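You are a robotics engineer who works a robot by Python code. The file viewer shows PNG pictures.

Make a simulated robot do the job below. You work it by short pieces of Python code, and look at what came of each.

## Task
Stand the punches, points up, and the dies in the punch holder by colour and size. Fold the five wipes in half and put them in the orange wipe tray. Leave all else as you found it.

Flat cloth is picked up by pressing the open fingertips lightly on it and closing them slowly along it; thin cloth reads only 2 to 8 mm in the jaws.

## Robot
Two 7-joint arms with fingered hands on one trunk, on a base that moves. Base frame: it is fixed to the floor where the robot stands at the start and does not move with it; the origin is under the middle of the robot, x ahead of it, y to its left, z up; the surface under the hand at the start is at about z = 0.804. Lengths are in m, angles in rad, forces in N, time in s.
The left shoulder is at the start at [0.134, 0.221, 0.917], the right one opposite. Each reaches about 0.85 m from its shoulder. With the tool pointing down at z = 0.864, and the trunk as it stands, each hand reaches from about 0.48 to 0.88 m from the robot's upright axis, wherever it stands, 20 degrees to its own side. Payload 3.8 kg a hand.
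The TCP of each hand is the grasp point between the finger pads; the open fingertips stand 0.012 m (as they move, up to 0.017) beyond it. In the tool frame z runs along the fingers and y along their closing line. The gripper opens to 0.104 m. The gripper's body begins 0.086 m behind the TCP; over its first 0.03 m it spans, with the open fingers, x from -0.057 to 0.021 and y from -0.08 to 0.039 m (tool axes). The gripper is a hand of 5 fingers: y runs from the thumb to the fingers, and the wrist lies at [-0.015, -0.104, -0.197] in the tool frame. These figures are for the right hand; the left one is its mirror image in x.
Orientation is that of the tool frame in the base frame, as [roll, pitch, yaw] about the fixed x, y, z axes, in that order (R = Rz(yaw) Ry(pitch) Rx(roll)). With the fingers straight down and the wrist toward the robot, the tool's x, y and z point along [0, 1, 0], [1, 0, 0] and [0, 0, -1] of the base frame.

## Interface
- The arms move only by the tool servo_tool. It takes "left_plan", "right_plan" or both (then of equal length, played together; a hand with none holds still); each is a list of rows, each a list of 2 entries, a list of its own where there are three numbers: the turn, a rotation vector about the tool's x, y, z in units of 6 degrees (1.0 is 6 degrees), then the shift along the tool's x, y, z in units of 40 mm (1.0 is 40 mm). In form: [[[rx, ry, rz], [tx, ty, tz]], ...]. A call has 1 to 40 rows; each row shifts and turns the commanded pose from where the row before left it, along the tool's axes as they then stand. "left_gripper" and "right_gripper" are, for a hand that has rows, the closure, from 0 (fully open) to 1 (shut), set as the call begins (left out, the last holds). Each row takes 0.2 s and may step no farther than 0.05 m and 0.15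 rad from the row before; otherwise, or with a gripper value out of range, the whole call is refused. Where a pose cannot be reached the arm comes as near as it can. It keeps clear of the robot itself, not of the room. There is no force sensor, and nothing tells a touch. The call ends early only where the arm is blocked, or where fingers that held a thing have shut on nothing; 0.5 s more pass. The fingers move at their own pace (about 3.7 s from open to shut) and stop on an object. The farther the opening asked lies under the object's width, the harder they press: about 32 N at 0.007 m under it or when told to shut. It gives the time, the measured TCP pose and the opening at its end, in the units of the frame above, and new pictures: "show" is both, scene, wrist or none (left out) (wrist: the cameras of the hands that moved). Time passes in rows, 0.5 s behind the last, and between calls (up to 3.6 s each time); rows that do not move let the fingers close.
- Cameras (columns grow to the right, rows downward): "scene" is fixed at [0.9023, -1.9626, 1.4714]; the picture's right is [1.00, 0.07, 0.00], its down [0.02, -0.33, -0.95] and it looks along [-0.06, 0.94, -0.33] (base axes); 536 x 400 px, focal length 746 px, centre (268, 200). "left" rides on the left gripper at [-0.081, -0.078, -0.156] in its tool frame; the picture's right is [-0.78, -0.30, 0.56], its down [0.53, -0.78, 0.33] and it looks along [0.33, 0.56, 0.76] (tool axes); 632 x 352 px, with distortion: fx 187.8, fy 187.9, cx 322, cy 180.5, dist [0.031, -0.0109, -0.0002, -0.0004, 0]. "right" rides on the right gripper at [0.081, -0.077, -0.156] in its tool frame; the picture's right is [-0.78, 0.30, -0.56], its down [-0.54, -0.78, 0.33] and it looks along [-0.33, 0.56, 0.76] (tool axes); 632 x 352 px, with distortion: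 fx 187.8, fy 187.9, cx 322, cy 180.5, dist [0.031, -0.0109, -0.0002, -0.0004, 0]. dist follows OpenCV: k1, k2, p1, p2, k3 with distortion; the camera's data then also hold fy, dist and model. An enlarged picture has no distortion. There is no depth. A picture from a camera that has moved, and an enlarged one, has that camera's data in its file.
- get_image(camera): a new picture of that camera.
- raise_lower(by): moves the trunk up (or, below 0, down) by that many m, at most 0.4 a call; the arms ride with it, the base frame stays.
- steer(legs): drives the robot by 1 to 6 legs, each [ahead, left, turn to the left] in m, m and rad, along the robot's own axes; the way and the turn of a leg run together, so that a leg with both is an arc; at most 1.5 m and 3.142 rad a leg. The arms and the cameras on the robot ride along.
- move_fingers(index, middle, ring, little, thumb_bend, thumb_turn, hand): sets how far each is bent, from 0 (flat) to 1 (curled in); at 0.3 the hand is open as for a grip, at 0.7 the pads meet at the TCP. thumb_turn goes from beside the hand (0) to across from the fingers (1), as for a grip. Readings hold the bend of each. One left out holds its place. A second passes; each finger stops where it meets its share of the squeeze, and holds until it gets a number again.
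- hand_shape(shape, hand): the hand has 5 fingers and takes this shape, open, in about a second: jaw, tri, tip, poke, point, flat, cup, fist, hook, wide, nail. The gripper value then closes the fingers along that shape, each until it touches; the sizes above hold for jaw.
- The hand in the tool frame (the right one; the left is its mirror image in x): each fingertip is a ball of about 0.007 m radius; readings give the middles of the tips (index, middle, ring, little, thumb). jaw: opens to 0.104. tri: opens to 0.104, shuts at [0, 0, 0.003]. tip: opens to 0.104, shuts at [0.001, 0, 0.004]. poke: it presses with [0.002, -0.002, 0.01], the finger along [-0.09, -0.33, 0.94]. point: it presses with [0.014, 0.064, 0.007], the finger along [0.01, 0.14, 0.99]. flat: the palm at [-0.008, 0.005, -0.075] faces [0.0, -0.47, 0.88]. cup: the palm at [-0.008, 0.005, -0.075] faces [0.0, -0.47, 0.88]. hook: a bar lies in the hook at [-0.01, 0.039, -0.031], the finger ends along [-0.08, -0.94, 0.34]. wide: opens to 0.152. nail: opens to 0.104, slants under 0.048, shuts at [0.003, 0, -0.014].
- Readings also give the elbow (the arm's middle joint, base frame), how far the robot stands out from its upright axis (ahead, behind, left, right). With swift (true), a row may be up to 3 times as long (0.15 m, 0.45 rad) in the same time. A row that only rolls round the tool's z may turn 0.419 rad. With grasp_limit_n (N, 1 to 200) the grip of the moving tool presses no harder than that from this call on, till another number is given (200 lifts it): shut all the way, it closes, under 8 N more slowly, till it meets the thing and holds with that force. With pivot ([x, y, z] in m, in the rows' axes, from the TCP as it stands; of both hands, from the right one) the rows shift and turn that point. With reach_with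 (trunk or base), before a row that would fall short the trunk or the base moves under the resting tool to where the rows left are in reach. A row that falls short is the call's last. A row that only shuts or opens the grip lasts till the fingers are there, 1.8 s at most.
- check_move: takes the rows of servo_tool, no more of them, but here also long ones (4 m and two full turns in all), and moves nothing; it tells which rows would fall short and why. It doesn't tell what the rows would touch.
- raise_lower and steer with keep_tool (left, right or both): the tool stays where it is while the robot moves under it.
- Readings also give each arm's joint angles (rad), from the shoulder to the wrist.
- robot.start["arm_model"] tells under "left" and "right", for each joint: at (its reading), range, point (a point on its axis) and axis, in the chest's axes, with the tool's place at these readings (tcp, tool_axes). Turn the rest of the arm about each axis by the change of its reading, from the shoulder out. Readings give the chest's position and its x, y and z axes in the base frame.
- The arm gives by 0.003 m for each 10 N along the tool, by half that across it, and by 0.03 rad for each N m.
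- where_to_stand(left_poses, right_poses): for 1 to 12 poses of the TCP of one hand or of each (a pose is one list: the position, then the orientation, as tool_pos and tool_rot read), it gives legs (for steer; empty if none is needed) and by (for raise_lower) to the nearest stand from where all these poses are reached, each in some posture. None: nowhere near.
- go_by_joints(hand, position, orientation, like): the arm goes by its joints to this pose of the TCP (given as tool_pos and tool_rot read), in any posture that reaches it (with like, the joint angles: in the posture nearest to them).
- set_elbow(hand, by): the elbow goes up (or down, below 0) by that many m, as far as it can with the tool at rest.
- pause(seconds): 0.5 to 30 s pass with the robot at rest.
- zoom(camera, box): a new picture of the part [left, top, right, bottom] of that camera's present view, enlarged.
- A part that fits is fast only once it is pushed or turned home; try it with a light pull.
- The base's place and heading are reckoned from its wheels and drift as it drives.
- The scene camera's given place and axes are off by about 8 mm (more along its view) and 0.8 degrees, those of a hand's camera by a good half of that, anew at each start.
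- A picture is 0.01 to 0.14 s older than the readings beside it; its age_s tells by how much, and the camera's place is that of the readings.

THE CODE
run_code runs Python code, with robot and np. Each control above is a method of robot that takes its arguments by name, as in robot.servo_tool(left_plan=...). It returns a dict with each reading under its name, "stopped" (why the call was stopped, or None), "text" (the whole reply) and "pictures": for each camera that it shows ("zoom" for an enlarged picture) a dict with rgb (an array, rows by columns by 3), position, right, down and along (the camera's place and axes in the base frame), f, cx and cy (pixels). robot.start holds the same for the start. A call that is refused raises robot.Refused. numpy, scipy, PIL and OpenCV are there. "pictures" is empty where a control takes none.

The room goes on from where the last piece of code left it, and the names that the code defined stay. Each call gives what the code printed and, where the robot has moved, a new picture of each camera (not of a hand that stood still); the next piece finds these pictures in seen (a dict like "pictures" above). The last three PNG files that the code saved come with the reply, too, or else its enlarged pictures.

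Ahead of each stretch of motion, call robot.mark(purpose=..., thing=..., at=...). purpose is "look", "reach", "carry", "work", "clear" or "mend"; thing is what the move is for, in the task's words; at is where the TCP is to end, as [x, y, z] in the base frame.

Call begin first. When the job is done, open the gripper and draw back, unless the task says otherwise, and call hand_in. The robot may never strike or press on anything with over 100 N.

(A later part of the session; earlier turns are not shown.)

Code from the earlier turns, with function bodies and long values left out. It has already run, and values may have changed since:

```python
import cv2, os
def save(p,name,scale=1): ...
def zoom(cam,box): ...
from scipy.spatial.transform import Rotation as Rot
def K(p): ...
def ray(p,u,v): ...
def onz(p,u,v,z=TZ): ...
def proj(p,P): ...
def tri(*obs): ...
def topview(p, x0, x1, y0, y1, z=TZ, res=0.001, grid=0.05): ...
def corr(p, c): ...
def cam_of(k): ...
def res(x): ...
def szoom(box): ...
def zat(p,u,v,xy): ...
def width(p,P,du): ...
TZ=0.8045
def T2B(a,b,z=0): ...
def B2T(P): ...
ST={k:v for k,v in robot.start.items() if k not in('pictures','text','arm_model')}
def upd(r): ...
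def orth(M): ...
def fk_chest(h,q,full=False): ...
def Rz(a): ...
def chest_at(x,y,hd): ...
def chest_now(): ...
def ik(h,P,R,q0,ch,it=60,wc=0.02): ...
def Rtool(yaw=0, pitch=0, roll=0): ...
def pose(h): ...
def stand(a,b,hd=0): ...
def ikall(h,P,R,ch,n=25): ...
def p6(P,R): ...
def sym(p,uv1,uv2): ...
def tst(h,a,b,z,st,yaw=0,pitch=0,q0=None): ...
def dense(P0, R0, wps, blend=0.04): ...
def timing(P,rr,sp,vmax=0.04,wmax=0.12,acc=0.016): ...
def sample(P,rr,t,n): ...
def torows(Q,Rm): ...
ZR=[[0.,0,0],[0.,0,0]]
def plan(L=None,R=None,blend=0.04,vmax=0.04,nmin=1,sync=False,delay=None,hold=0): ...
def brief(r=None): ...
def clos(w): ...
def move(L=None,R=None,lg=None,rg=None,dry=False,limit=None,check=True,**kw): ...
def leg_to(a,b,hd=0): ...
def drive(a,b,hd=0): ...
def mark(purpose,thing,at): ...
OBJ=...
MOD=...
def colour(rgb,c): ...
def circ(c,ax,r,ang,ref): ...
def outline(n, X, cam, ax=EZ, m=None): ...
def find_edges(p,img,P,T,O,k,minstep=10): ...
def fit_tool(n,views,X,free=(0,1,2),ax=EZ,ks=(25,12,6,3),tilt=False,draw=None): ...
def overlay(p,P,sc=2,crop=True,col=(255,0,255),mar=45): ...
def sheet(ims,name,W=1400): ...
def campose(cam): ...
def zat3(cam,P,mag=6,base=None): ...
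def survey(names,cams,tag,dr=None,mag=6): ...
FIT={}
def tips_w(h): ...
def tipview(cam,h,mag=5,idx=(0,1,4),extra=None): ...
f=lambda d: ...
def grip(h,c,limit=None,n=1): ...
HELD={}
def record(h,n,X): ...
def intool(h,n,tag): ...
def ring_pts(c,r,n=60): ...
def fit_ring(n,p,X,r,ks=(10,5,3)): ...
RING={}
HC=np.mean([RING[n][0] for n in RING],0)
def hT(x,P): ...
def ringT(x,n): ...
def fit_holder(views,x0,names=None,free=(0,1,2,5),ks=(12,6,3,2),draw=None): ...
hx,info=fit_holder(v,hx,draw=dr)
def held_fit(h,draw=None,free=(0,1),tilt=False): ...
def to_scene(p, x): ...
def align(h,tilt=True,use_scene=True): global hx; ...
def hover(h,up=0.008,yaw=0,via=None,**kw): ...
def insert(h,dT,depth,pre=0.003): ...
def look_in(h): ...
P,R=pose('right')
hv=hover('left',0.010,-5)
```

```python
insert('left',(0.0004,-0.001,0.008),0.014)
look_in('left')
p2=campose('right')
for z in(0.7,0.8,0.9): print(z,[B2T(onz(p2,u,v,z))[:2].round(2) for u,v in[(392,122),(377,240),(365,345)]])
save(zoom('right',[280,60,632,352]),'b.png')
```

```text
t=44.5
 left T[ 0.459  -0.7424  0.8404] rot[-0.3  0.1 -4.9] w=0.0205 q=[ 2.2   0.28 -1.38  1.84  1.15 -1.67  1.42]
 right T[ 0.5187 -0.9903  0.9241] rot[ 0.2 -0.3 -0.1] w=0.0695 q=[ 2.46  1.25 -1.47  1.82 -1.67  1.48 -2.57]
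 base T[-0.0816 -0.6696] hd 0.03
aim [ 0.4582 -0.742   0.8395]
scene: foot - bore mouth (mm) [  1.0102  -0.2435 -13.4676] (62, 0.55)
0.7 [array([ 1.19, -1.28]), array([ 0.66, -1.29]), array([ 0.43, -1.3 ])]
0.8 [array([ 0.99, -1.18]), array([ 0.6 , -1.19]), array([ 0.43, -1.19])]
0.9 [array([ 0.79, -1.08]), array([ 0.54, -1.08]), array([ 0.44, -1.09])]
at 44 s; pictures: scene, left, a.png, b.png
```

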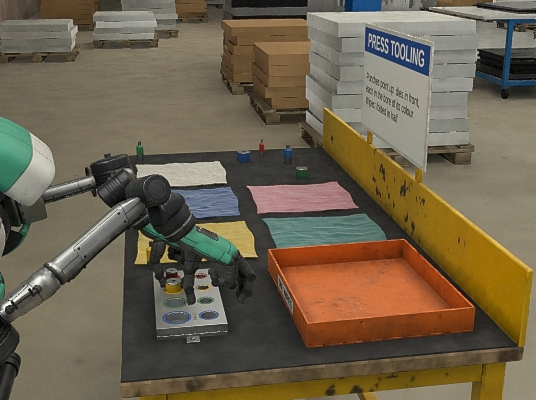

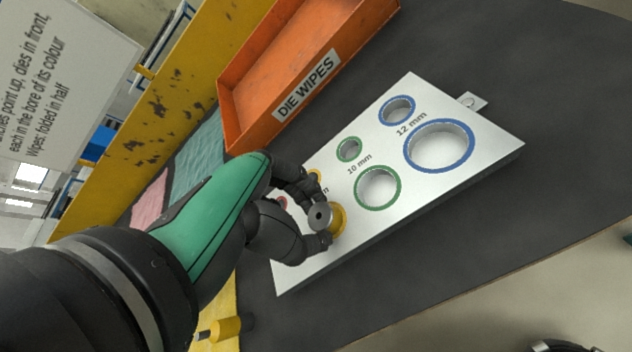

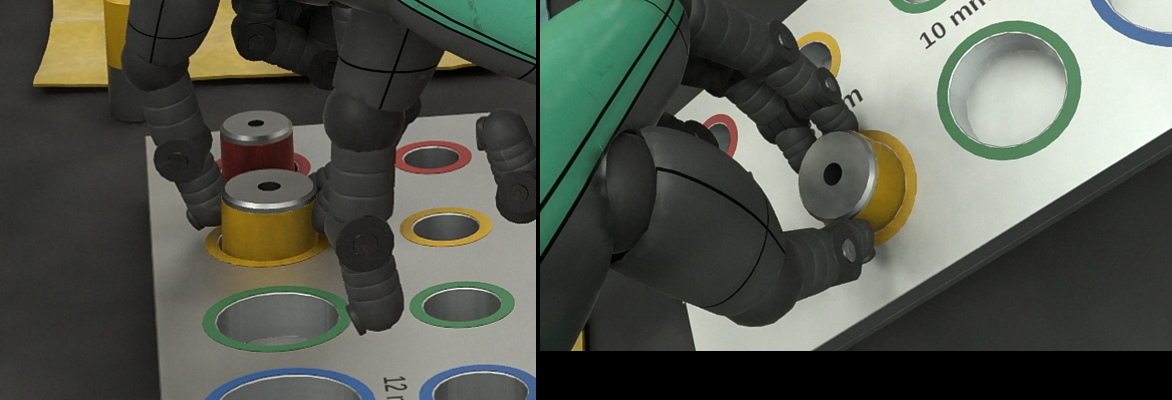

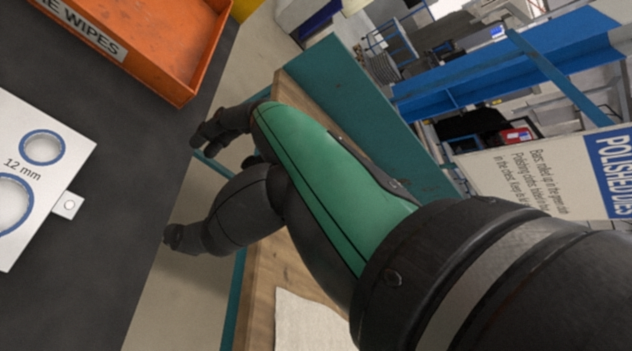

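```python
st=(0.09,0.16)
for y in(-10,0,10,20,30):
    for z in(0.835,0.915): print(tst('right',0.8965,0.088,z,st,y))
for y in(-15,0):
    for z in(0.85,0.925): print(tst('left',0.814,0.363,z,st,y))
```

```text
right (0.90,0.09,0.83) yaw -10: err 0.000 margin 0.56 q [ 2.26  0.15 -1.65  0.79 -1.85  1.26 -2.29] elbow [ 0.51 -0.08  0.98]
right (0.90,0.09,0.92) yaw -10: err 0.000 margin 0.41 q [ 2.37  0.01 -1.6   0.49 -1.78  1.35 -2.48] elbow [ 0.5  -0.03  1.01]
right (0.90,0.09,0.83) yaw 0: err 0.000 margin 0.53 q [ 2.25  0.21 -1.61  0.82 -1.8   1.2  -2.47] elbow [ 0.51 -0.09  0.98]
right (0.90,0.09,0.92) yaw 0: err 0.000 margin 0.37 q [ 2.36  0.07 -1.55  0.56 -1.74  1.3  -2.64] elbow [ 0.5  -0.05  1.01]
right (0.90,0.09,0.83) yaw 10: err 0.000 margin 0.32 q [ 2.23  0.24 -1.57  0.82 -1.73  1.15 -2.68] elbow [ 0.51 -0.1   0.97]
right (0.90,0.09,0.92) yaw 10: err 0.000 margin 0.16 q [ 2.34  0.1  -1.5   0.55 -1.68  1.27 -2.84] elbow [ 0.51 -0.06  1.01]
right (0.90,0.09,0.83) yaw 20: err 0.000 margin 0.08 q [ 2.2   0.24 -1.51  0.78 -1.66  1.13 -2.93] elbow [ 0.51 -0.1   0.97]
right (0.90,0.09,0.92) yaw 20: err 0.027 margin 0.00 q [ 2.32  0.09 -1.44  0.48 -1.61  1.26 -3.  ] elbow [ 0.51 -0.06  1.01]
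right (0.90,0.09,0.83) yaw 30: err 0.065 margin 0.00 q [ 2.17  0.22 -1.43  0.69 -1.58  1.14 -3.  ] elbow [ 0.52 -0.1   0.96]
right (0.90,0.09,0.92) yaw 30: err 0.134 margin 0.00 q [ 2.32 -0.01 -1.34  0.24 -1.56  1.28 -3.  ] elbow [ 0.5  -0.03  1.01]
left (0.81,0.36,0.85) yaw -15: err 0.000 margin 0.66 q [ 2.03  0.78 -1.19  1.43  1.28 -1.34  0.36] elbow [0.46 0.56 0.93]
left (0.81,0.36,0.93) yaw -15: err 0.000 margin 0.55 q [ 2.18  0.7  -1.18  1.29  1.34 -1.46  0.31] elbow [0.46 0.55 0.97]
left (0.81,0.36,0.85) yaw 0: err 0.000 margin 0.59 q [ 2.08  0.76 -1.26  1.47  1.16 -1.41  0.68] elbow [0.46 0.56 0.94]
left (0.81,0.36,0.93) yaw 0: err 0.000 margin 0.49 q [ 2.23  0.68 -1.25  1.34  1.23 -1.51  0.61] elbow [0.47 0.54 0.97]
at 44 s; pictures: none, as the robot has not moved
```

```python
def baseT(): return B2T(ST['robot x, y, heading'][:2])
def rel(a,b,z,st): b0=baseT();return T2B(b0[0]+a-st[0],b0[1]+b-st[1],z)
st=(0.09,0.16)
P,R=pose('left')
mark('clear','yellow die',P+[0,0,0.07])
move(L=[(P+[0,0,0.075],R,0.6),(rel(0.80,0.363,0.93,st),Rtool(-5))],lg=clos(0.052),
     R=[(rel(0.875,0.088,0.925,st),Rtool(0))],delay={'left':4,'right':8})
mark('reach','green die and red punch',T2B(0.8965,0.088,0.835))
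drive(*st)
```

```text
19 rows t=49.8
 left T[ 0.6281 -0.4667  0.9313] rot[ 0.3 -0.  -5.3] w=0.0511 q=[ 2.24  0.71 -1.25  1.38  1.29 -1.51  0.54]
 right T[ 0.7037 -0.7423  0.9232] rot[ 0.1  0.5 -0.2] w=0.0695 q=[ 2.38  0.18 -1.55  0.76 -1.75  1.35 -2.54]
 base T[-0.0816 -0.6696] hd 0.03
t=54.6
 left T[0.801  0.3706 0.9308] rot[ 0.2  0.  -5.9] w=0.0511 q=[ 2.24  0.71 -1.25  1.38  1.29 -1.51  0.54]
 right T[0.8736 0.0953 0.9234] rot[ 0.1  0.5 -0.8] w=0.0695 q=[ 2.38  0.18 -1.55  0.76 -1.75  1.35 -2.54]
 base T[0.0918 0.1736] hd -0.31
at 55 s; pictures: scene, right, left
```

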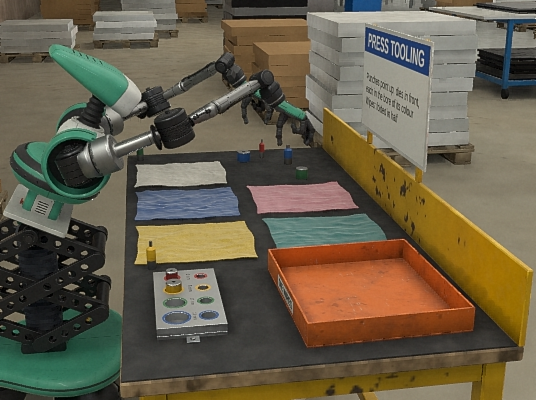

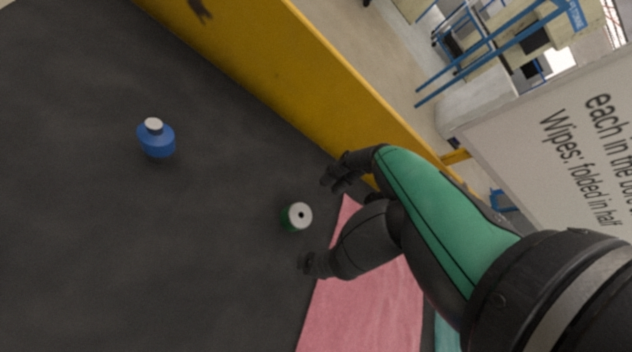

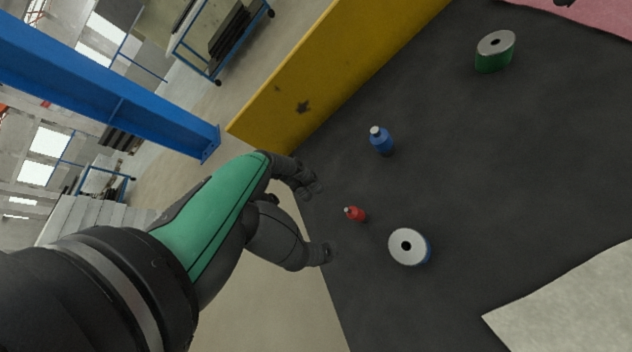

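```python
def seed(n,cam,u,v):
    OBJ[n]=np.r_[B2T(onz(campose(cam),u,v,TZ+MOD[n]['h']))[:2],TZ]
seed('gdie','right',301,214.5);seed('rpunch','left',347,210);seed('bdie','left',406,246);seed('bpunch','left',375,130)
dr=[];survey(['gdie','bpunch'],['right','left'],8,dr);survey(['rpunch','bdie'],['left'],8,dr)
sheet([cv2.resize(d,None,fx=.6,fy=.6) for d in dr],'a.png')
```

```text
gdie [('right', array([0.8998, 0.087 ]), (122, 0.49)), ('left', array([0.8985, 0.09  ]), (128, 0.51))]
bpunch [('right', array([0.8931, 0.2671]), (128, 0.23)), ('left', array([0.8918, 0.2697]), (129, 0.25))]
rpunch [('left', array([0.8194, 0.3639]), (132, 0.27))]
bdie [('left', array([0.7512, 0.3312]), (127, 0.57))]
at 55 s; pictures: a.png
```

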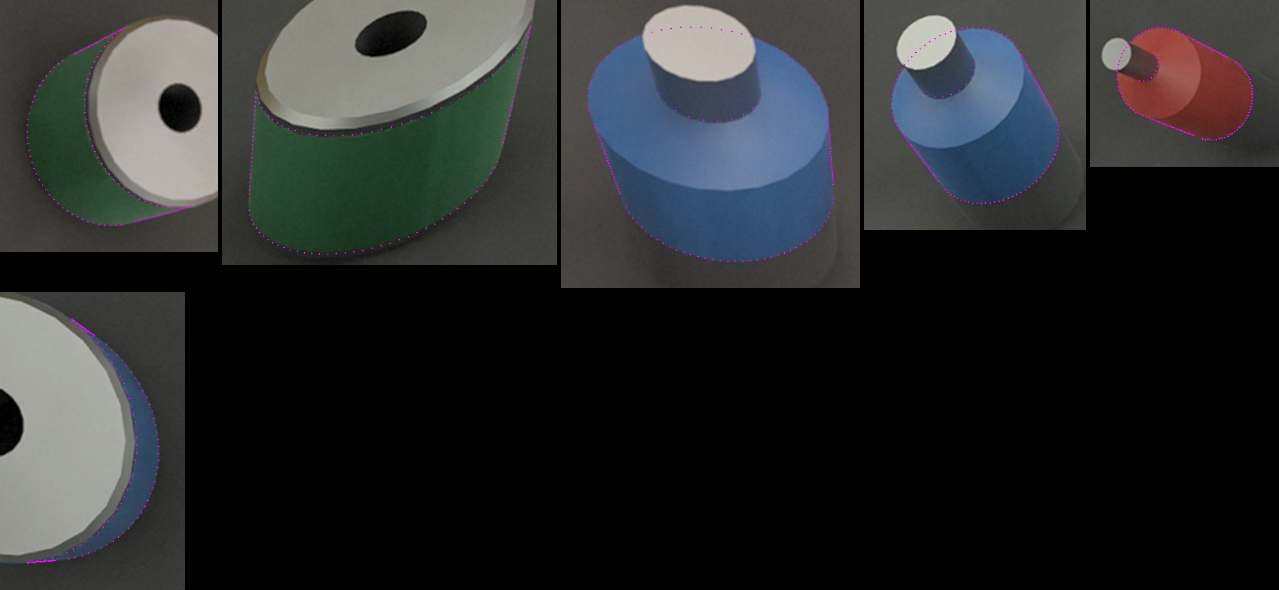

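```python
TG={('right','die'):np.array([0.0006,0.0014,0.0305]),('left','die'):np.array([-0.0003,-0.002,0.027]),
    ('right','punch'):np.array([0.0006,0.0014,0.044]),('left','punch'):np.array([-0.0003,-0.002,0.040])}
def grasp_path(h,n,X,yaw):
    R=Rtool(yaw);P=X-R@TG[(h,n[1:])];return [(P+[0,0,0.045],R),(P,R,0.45)]
def adopt(n,h,tag): OBJ[n]=B2T(FIT[(n,h,tag)]);return FIT[(n,h,tag)]
def check_and_grip(pairs,tag,limit=15):
    ok=True
    for h,n in pairs:
        t=intool(h,n,tag);ok&=np.linalg.norm((t-TG[(h,n[1:])])[:2])<0.0035
    if not ok: print('not centred');return False
    kw={'grasp_limit_n':limit}
    for h,n in pairs: kw[h+'_plan']=[ZR];kw[h+'_gripper']=1.0
    r=upd(robot.servo_tool(**kw));brief(r);dr=[]
    for h,n in pairs:
        print(ST[h+'_fingertips']);survey([n],[h],tag+0.5,dr);record(h,n,FIT[(n,h,tag+0.5)])
        dr+=[zat3(h,pose(h)[0],3)['rgb'],zat3('scene',pose(h)[0],6)['rgb']]
    sheet(dr,'a.png',1600);return True
gl=grasp_path('left','rpunch',adopt('rpunch','left',8),-5);gr=grasp_path('right','gdie',adopt('gdie','right',8),0)
mark('reach','green die and red punch',gr[-1][0])
if move(L=gl,R=gr,blend=0.015): check_and_grip([('left','rpunch'),('right','gdie')],9)
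```

```text
6 rows t=56.3
 left T[0.821  0.3644 0.8449] rot[ 0.2  0.  -5.2] w=0.0511 q=[ 2.08  0.73 -1.28  1.43  1.2  -1.36  0.6 ]
 right T[0.8977 0.086  0.8359] rot[-0.   0.   0.3] w=0.0695 q=[ 2.24  0.22 -1.59  0.81 -1.8   1.19 -2.52]
 base T[0.0919 0.1737] hd -0.43
rpunch [('left', array([0.818 , 0.3635]), (129, 0.44))]
tool-frame place [-0.0013 -0.0029  0.0404]
gdie [('right', array([0.8998, 0.0863]), (125, 0.49))]
tool-frame place [0.0004 0.0021 0.0314]
t=58.8
 left T[0.8213 0.3645 0.8448] rot[ 0.1  0.  -5.2] w=0.0061 q=[ 2.08  0.73 -1.28  1.43  1.2  -1.37  0.6 ]
 right T[0.8981 0.0865 0.835 ] rot[-0.   0.1  0.3] w=0.0302 q=[ 2.24  0.22 -1.59  0.8  -1.8   1.19 -2.52]
 base T[0.0919 0.1737] hd -0.31
[[-0.0097, 0.0116, 0.005], [0.0096, 0.002, 0.0008], [0.0243, -0.0072, -0.0616], [0.0363, -0.0082, -0.068], [0.0009, -0.0144, 0.0034]]
rpunch [('left', array([0.82  , 0.3635]), (76, 0.84))]
in hand {'n': 'rpunch', 't': array([-0.0012, -0.0011,  0.0403]), 'ax': array([ 0.001 , -0.0004, -1.    ])}
[[0.0089, 0.0193, 0.004], [-0.0086, 0.0223, 0.0038], [-0.025, -0.0067, -0.0617], [-0.0355, -0.0082, -0.067], [-0.0005, -0.025, 0.0032]]
gdie [('right', array([0.8981, 0.0869]), (80, 0.25))]
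in hand {'n': 'gdie', 't': array([0.0004, 0.0001, 0.0305]), 'ax': array([ 0.    , -0.0016, -1.    ])}
at 59 s; pictures: scene, right, left, a.png
```

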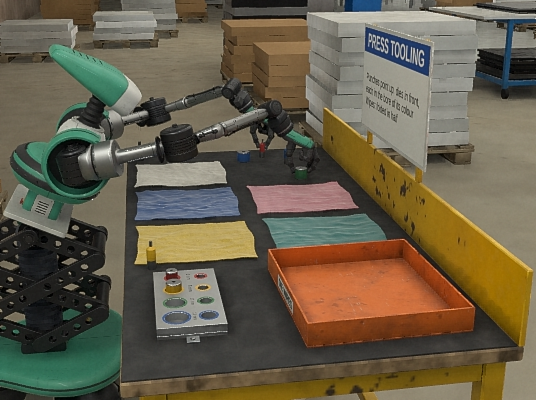

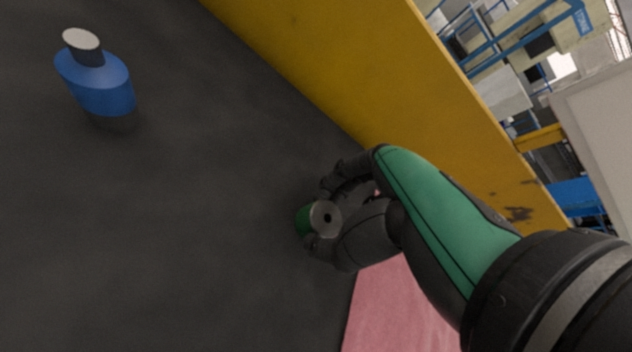

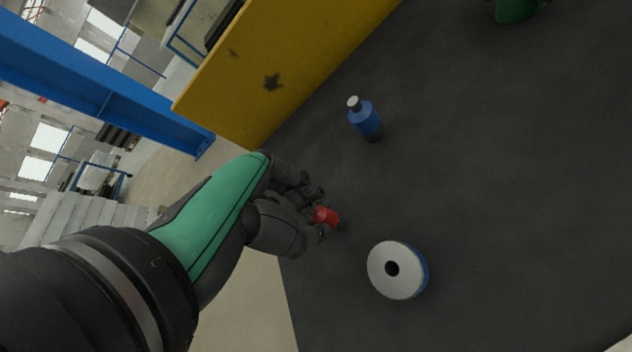

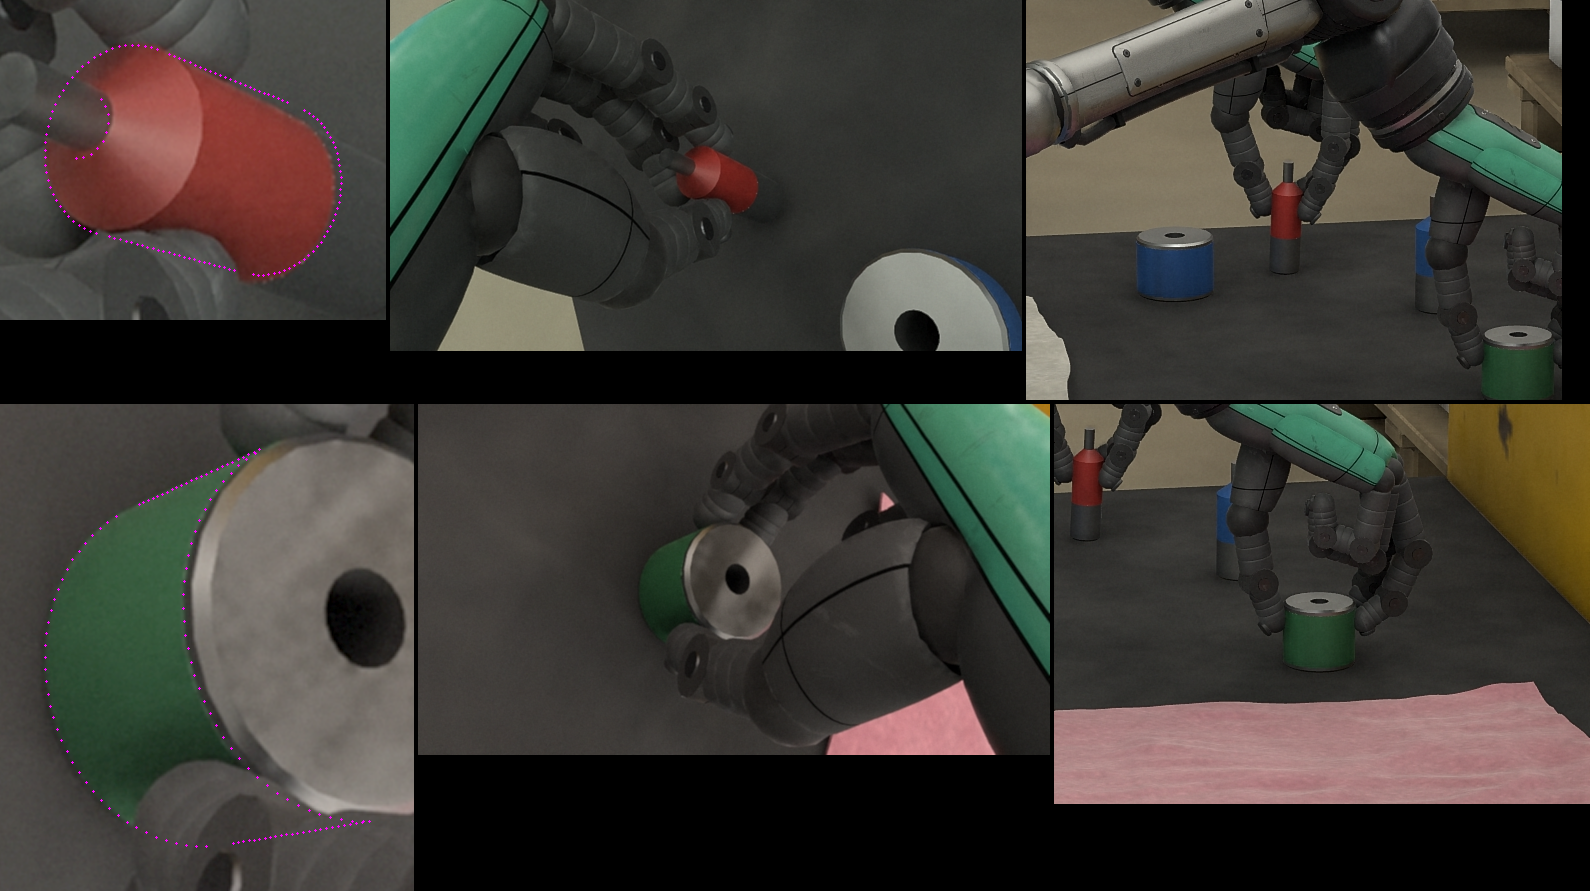

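```python
st2=(-0.07,-0.72)
PL,RL=pose('left');PR,RR=pose('right')
mark('carry','green die',T2B(0.4575,-0.80,0.845))
move(L=[(PL+[0,0,0.085],RL,0.6),(rel(0.53,-0.53,0.935,st2),Rtool(-5))],R=[(PR+[0,0,0.07],RR,0.6),(rel(0.4575,-0.80,0.925,st2),Rtool(0))])
print(ST['left_fingertips'])
dr=[]
for h in('right','left'):
    (Y,info),X=held_fit(h,dr);print(h,'carried',B2T(X),'fit',B2T(Y),info)
dr+=[zat3('left',pose('left')[0],3)['rgb'],zat3('scene',pose('left')[0],6)['rgb']]
sheet(dr,'a.png')
```

```text
12 rows t=61.7
 left T[0.692  0.3626 0.9345] rot[ 0.   0.  -4.7] w=0.0054 q=[ 2.24  0.94 -1.18  1.85  1.37 -1.64  0.79]
 right T[0.6193 0.0942 0.9246] rot[-0.1 -0.3 -0.2] w=0.0302 q=[ 2.54  0.75 -1.46  2.04 -1.66  1.63 -1.86]
 base T[0.0919 0.1737] hd -0.43
[[-0.0054, 0.0117, 0.0046], [0.0108, -0.0018, 0.0001], [0.0248, -0.0033, -0.0659], [0.0376, -0.005, -0.0713], [-0.0028, -0.0153, 0.0026]]
right carried [0.6195 0.0945 0.8941] fit [0.6196 0.0948 0.8941] (62, 0.42)
left carried [0.6908 0.3615 0.8942] fit [0.6913 0.3603 0.8942] (45, 0.63)
at 62 s; pictures: scene, right, left, a.png
```

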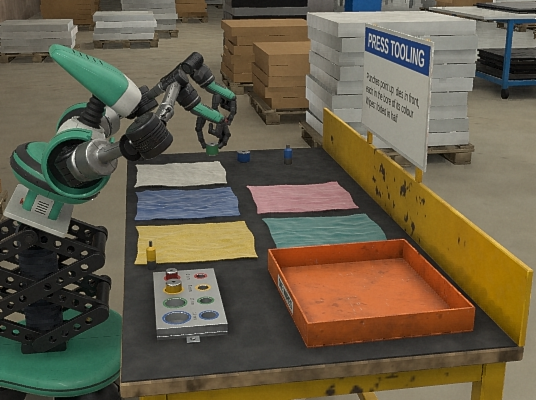

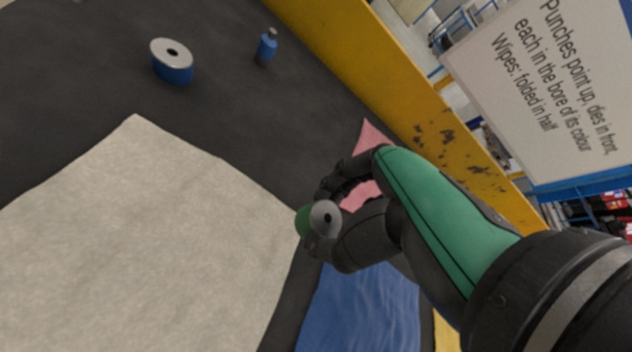

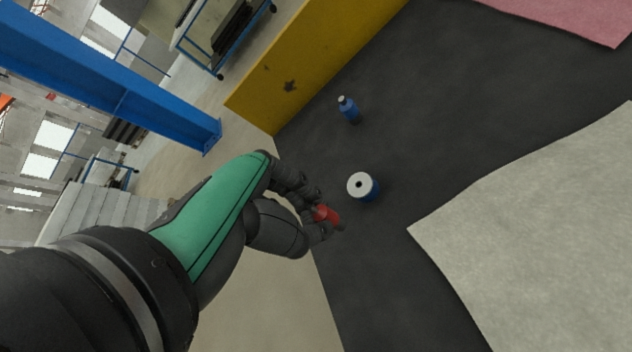

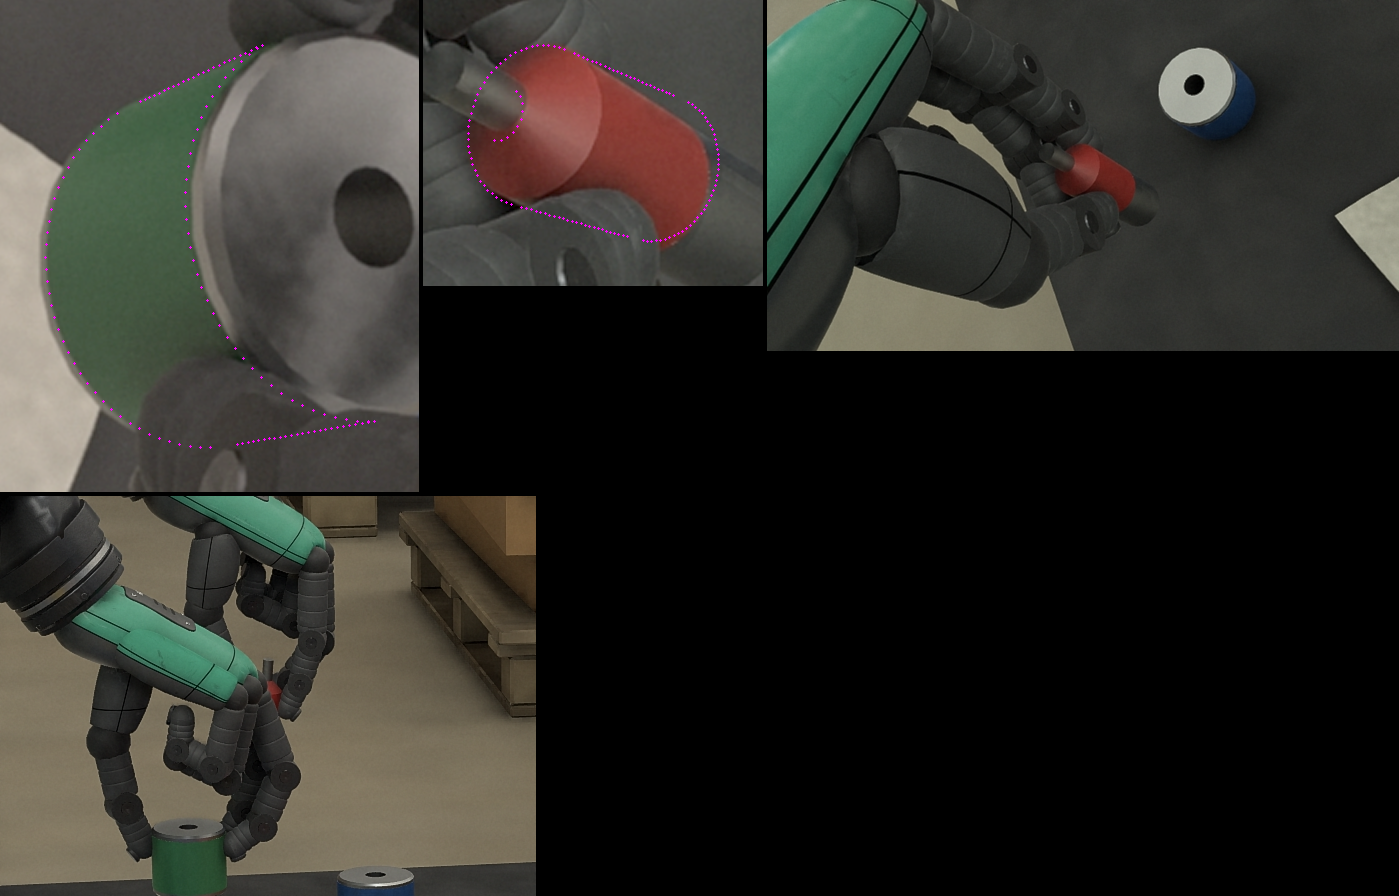

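```python
drive(*st2);print(ST['left_fingertips'])
def seed_holder(cam,n,u,v):
    global hx
    hx=np.zeros(6);hx[:3]=onz(campose(cam),u,v,0.8262)-RING[n][0]
def refit_holder(cam,n,mag=2.4,ks=(14,8,4,2),names=None):
    global hx
    dr=[];v=[zat3(cam,hT(hx,RING[n][0])[0],mag)];hx,info=fit_holder(v,hx,draw=dr,ks=ks,names=names)
    print('holder',B2T(hx[:3]),round(np.degrees(hx[5]),2),info);return dr
hx=np.r_[T2B(0,-0.018,-0.0015),0,0,0]
sheet(refit_holder('right','gdie',ks=(20,12,6,3,2),names=['gdie','bdie','rpunch','ypunch','gpunch','bpunch']),'a.png')
```

```text
t=66.8
 left T[ 0.5204 -0.5483  0.934 ] rot[-0.  -0.  -5.5] w=0.0022 q=[ 2.24  0.94 -1.18  1.85  1.37 -1.64  0.79]
 right T[ 0.4448 -0.8154  0.9243] rot[-0.1 -0.1 -1. ] w=0.0302 q=[ 2.54  0.74 -1.46  2.03 -1.66  1.63 -1.87]
 base T[-0.0846 -0.727 ] hd -1.23
[[-0.0097, 0.011, 0.0055], [0.0089, -0.0032, -0.001], [0.0248, -0.0033, -0.0659], [0.0376, -0.005, -0.0713], [0.0025, -0.0129, 0.0022]]
holder [-0.0109 -0.0151 -0.002 ] -0.95 (220, 0.4)
at 67 s; pictures: scene, right, left, a.png
```

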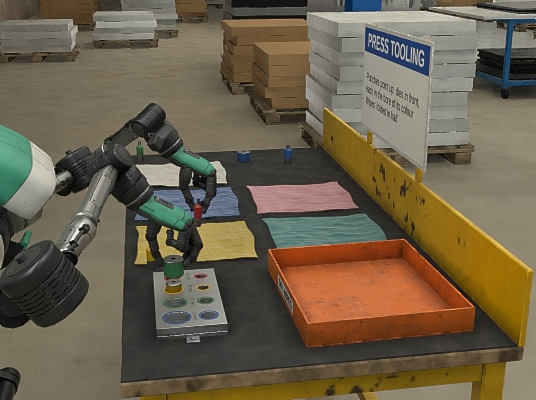

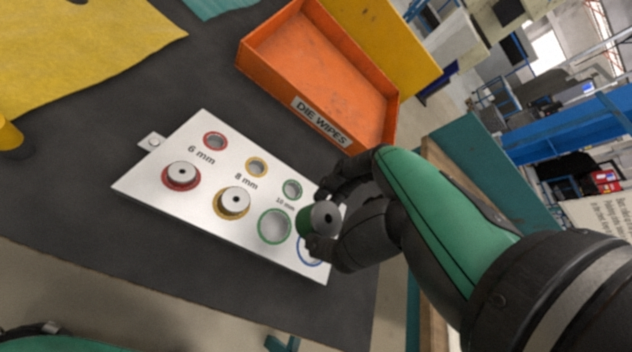

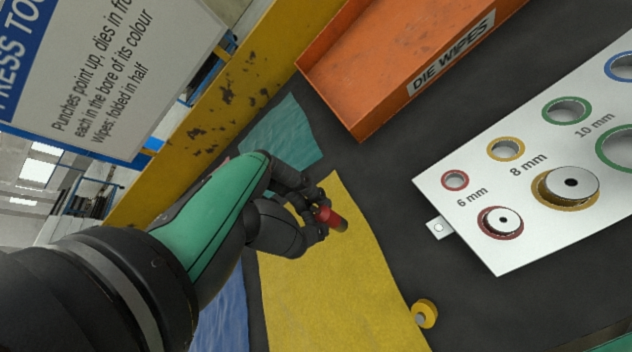

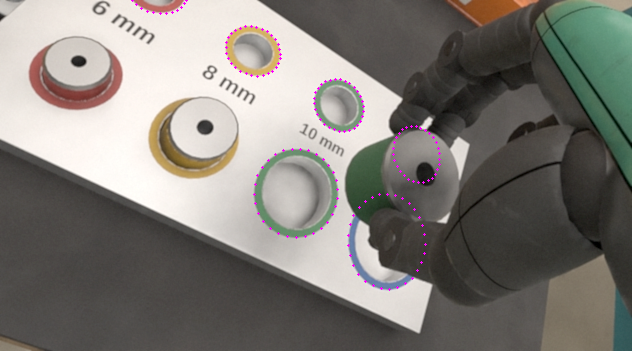

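```python
def held_joint(h,x,draw=None,ks=(16,8,4,2)):
    n=HELD[h]['n'];P,R=pose(h);X=P+R@HELD[h]['t'];ax=R@HELD[h]['ax']
    q=zat3(h,X+ax*MOD[n]['h']*0.5,4.5);Rm=Rot.from_rotvec(x[3:6]).as_matrix();Xs=Rm.T@(X-HC-x[:3])+HC
    qs=zat3('scene',Xs+[0,0,0.03],6);qh=to_scene(q,x)
    Y,info=fit_tool(n,[qh,qs],Xs,ax=Rm.T@ax,ks=ks[:2])
    Y,a,info=fit_tool(n,[qh,qs],Y,ax=Rm.T@ax,ks=ks[1:],tilt=True,draw=draw)
    if draw is not None: draw+=[q['rgb'],qs['rgb']]
    Y=hT(x,Y)[0];a=Rm@a;print('in hand now',R.T@(Y-P),'tilt',np.degrees(B2T(a)[:2]),info);return R.T@(Y-P),R.T@a
hxR=hx.copy()
dr=[];hxL,info=fit_holder([zat3('left',hT(hx,RING['ypunch'][0])[0],2.4)],hx,names=['gdie','rpunch','ypunch','gpunch','bpunch'],ks=(20,12,6,3,2));print(B2T(hxL[:3]),info)
tL,aL=held_joint('left',hxL,dr);sheet(dr,'a.png')
```

```text
[-0.0116 -0.0127  0.0004] (219, 0.47)
in hand now [ 0.0016 -0.0036  0.041 ] tilt [ 1.7212 -6.7603] (191, 0.55)
at 67 s; pictures: a.png
```

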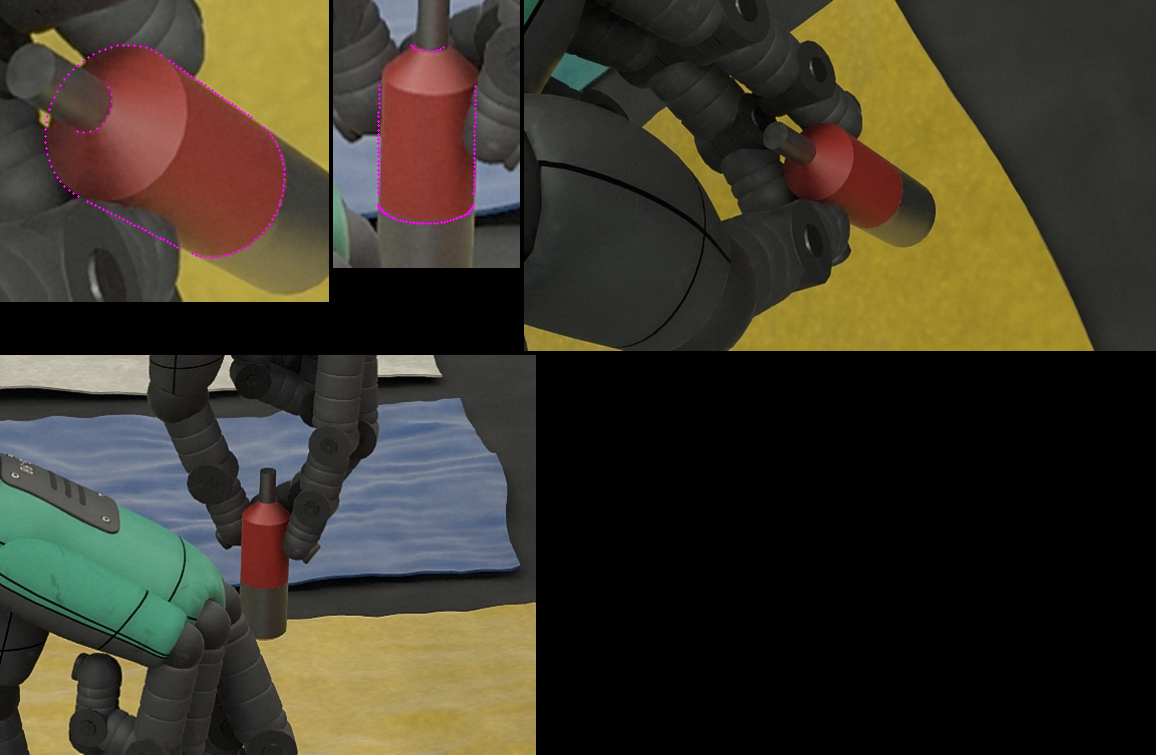

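```python
hx=hxR.copy()
EMPTY=['gdie','bdie','rpunch','ypunch','gpunch','bpunch']
hv=hover('right',0.009,-1);mark('carry','green die',hv[-1][0]-[0,0,0.022])
move(R=hv,blend=0.02);d=align('right');print(ST['left_fingertips'])
```

```text
5 rows t=68.5 STOPPED: stopped in row 5 (left hand): the held thing left the tool; the commanded pose is now the measured one
 left T[ 0.5203 -0.549   0.9348] rot[-0.  -0.  -5.5] w=0.0000 q=[ 2.24  0.94 -1.18  1.85  1.37 -1.64  0.79]
 right T[ 0.4452 -0.8013  0.8653] rot[-0.1 -0.2 -1.2] w=0.0299 q=[ 2.45  0.73 -1.52  2.12 -1.77  1.57 -1.76]
 base T[-0.0846 -0.7271] hd -1.23
time_s: 68.5
left_tool_pos: [0.6344, -0.4118, 0.9348]
left_tool_rot: [3.141, 0.0, 1.711]
left_gripper_width: 0.0
left_shape: tri
left_bend: [0.7, 0.71, 0.95, 0.96, 0.7, 1.0]
left_fingertips: [[-0.0098, 0.0033, 0.0041], [0.0083, 0.0015, 0.0026], [0.0245, -0.0069, -0.0557], [0.0366, -0.0077, -0.0618], [-0.0006, -0.0057, 0.003]]
left_joint angles: [2.243, 0.941, -1.176, 1.85, 1.368, -1.641, 0.792]
left_elbow: [0.3101, -0.2271, 0.9681]
right_tool_pos: [0.6205, -0.6747, 0.8653]
right_tool_rot: [3.138, 0.002, 1.787]
right_gripper_width: 0.0299
right_shape: tri
right_bend: [0.61, 0.6, 1.0, 1.0, 0.56, 1.0]
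right_fingertips: [[0.0095, 0.0192, 0.0032], [-0.0089, 0.0214, 0.0034], [-0.0252, -0.0043, -0.0653], [-0.0376, -0.0052, -0.0702], [-0.0005, -0.0246, 0.0032]]
right_joint angles: [2.45, 0.731, -1.524, 2.122, -1.772, 1.569, -1.758]
right_elbow: [0.515, -1.0369, 1.0149]
right joints allow a turn about the tool's z of: [4.014, -0.873]
trunk travel left (down, up): [-0.035, 0.421]
robot x, y, heading: [0.0881, -0.7267, 0.215]
stands out: [0.64, 0.36, 0.52, 0.45]
chest position: [0.186, -0.7054, 0.9339]
chest axes: [[0.8754, 0.1901, -0.4445], [-0.2122, 0.9772, 0.0], [0.4344, 0.0943, 0.8958]]
stopped in row 5 (left hand): the held thing left the tool; the commanded pose is now the measured one
holder [-0.0113 -0.0151 -0.0006] -1.43 (209, 0.49) bore [ 0.4455 -0.8002  0.8271]
carried - bore (mm) [-0.1067 -0.8376  7.7278]
hand cam, z fixed  [-0.3602 -1.0271  7.7278] (51, 0.49)
joint, upright     [-0.6783 -0.9006  8.0849] (155, 0.48)
joint, with tilt   [-0.691  -0.5702  8.0493] tilt deg [-0.354  -0.6234] (152, 0.42)
[[-0.0098, 0.0033, 0.0041], [0.0083, 0.0015, 0.0026], [0.0245, -0.0069, -0.0557], [0.0366, -0.0077, -0.0618], [-0.0006, -0.0057, 0.003]]
at 69 s; pictures: scene, right, a.png
```

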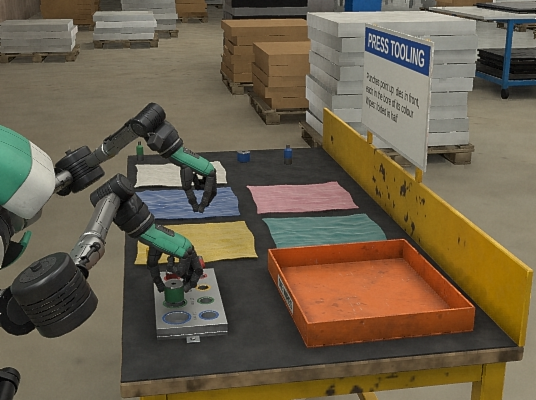

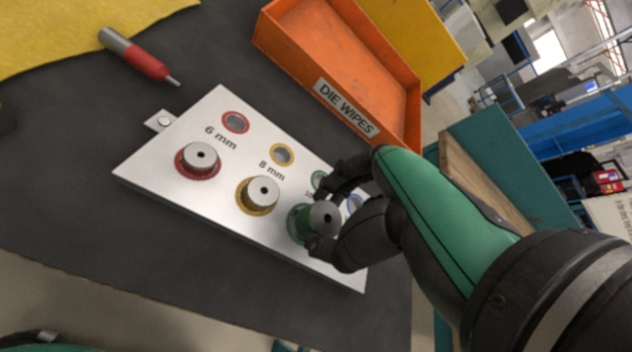

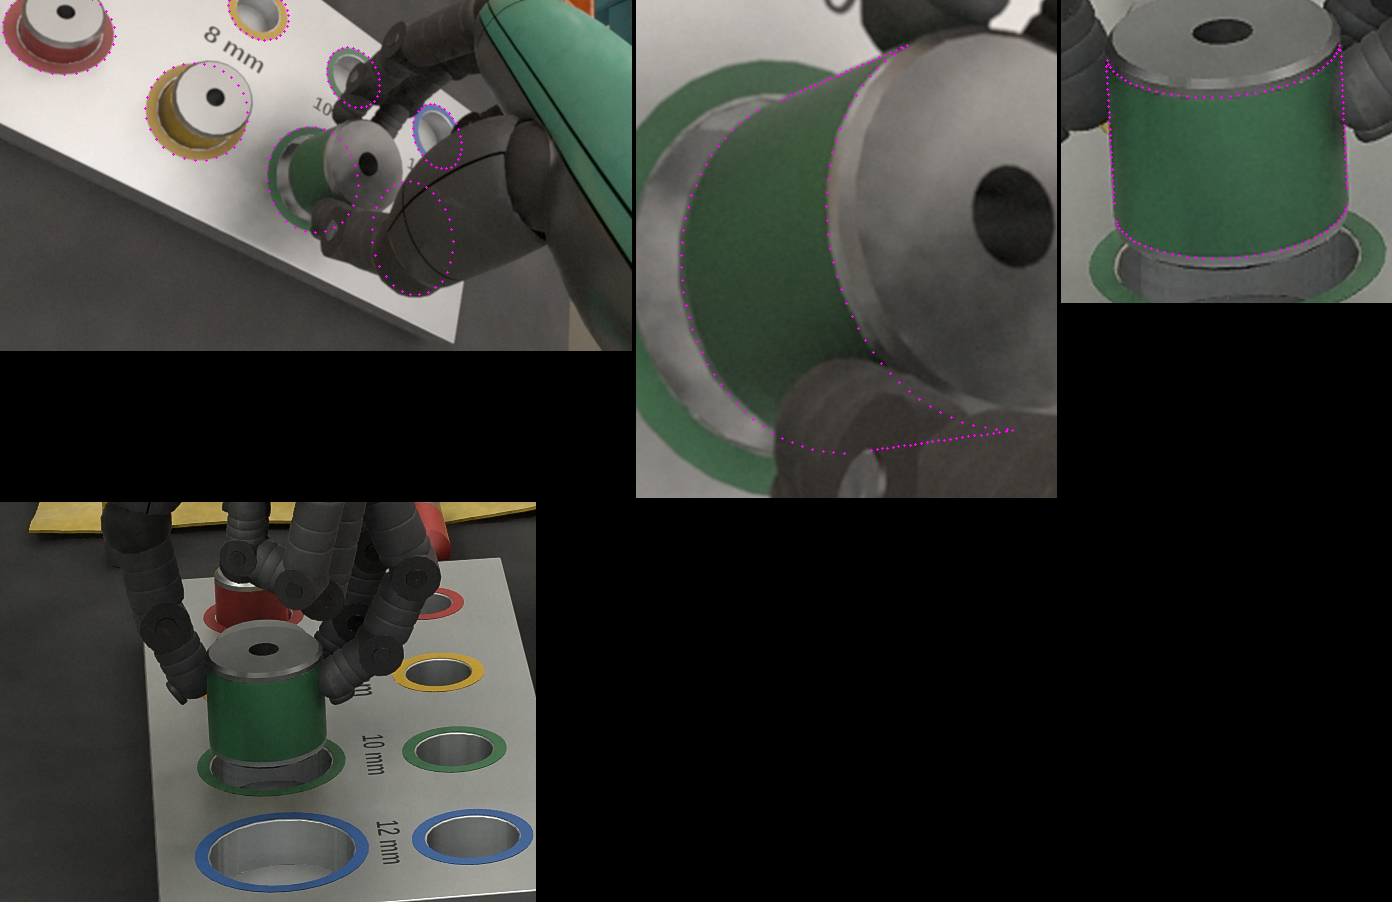

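```python
insert('right',(-0.0007,-0.0007,0.008),0.0132)
look_in('right')
q=zat3('left',T2B(0.52,-0.60,0.81),3);save(q,'b.png')
save(robot.get_image(camera='left')['pictures']['left'],'c.png')
```

```text
t=70.4
 left T[ 0.5202 -0.5489  0.9349] rot[-0.  -0.  -5.5] w=0.0000 q=[ 2.24  0.94 -1.18  1.85  1.37 -1.64  0.79]
 right T[ 0.4458 -0.8006  0.8438] rot[-0.1 -0.2 -1.2] w=0.0299 q=[ 2.42  0.74 -1.55  2.15 -1.82  1.55 -1.73]
 base T[-0.0846 -0.7271] hd -1.23
aim [ 0.4459 -0.8006  0.8441]
scene: foot - bore mouth (mm) [ -0.5243   0.1264 -13.8978] (45, 0.26)
at 70 s; pictures: scene, right, a.png, b.png, c.png
```

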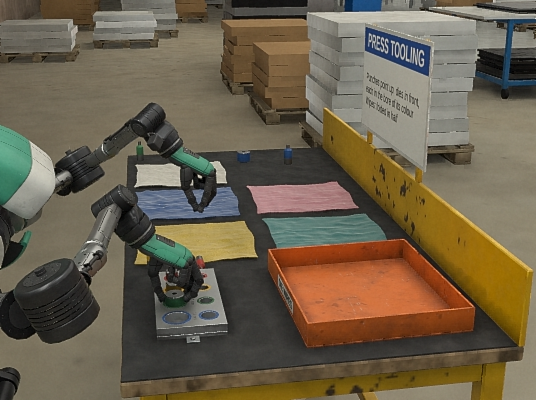

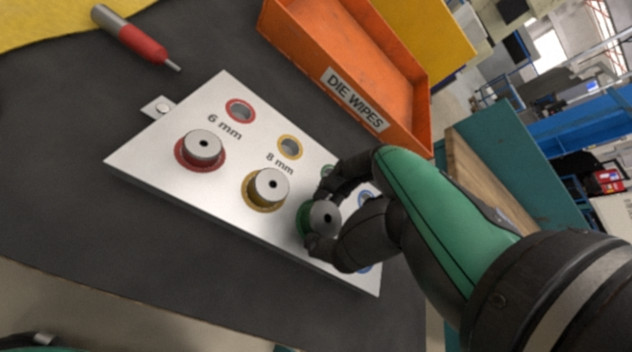

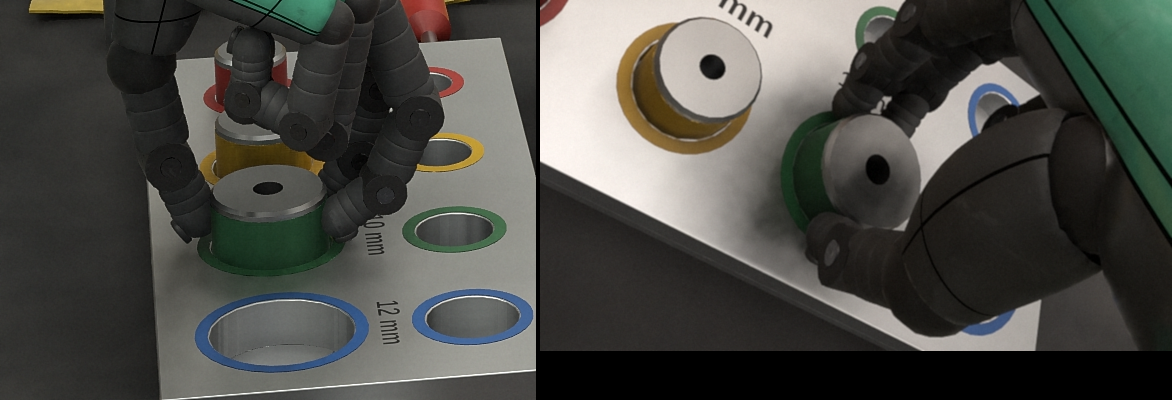

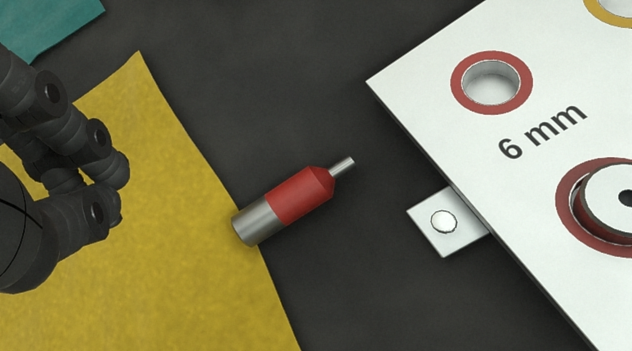

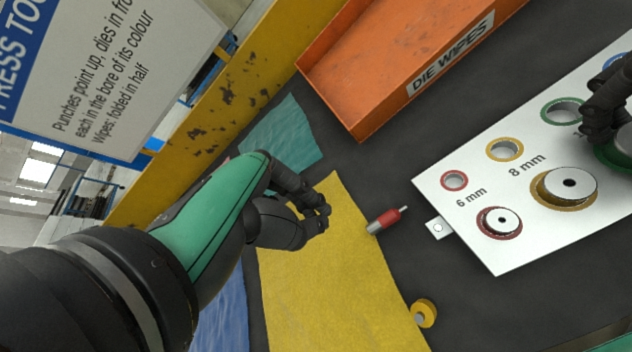

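```python
qR=zat3('right',T2B(0.52,-0.60,0.81),3);qL=zat3('left',T2B(0.52,-0.60,0.81),6)
P,R=pose('right')
mark('clear','green die',T2B(0.56,-1.0,0.95))
move(R=[(P+[0,0,0.06],R,0.6),(T2B(0.56,-1.0,0.95),Rtool(-1))],rg=clos(0.074),delay={'right':4})
qS=zat3('scene',T2B(0.52,-0.585,0.81),6)
sheet([qL['rgb'],qR['rgb'],qS['rgb']],'a.png')
```

```text
15 rows t=74.8
 left T[ 0.52   -0.5489  0.935 ] rot[-0.  -0.  -5.5] w=0.0000 q=[ 2.25  0.94 -1.17  1.85  1.37 -1.65  0.79]
 right T[ 0.5605 -1.0003  0.9511] rot[ 0.3  0.  -0.9] w=0.0760 q=[ 2.46  0.96 -1.45  1.6  -1.69  1.51 -2.51]
 base T[-0.0847 -0.7271] hd -1.23
at 75 s; pictures: scene, right, a.png
```

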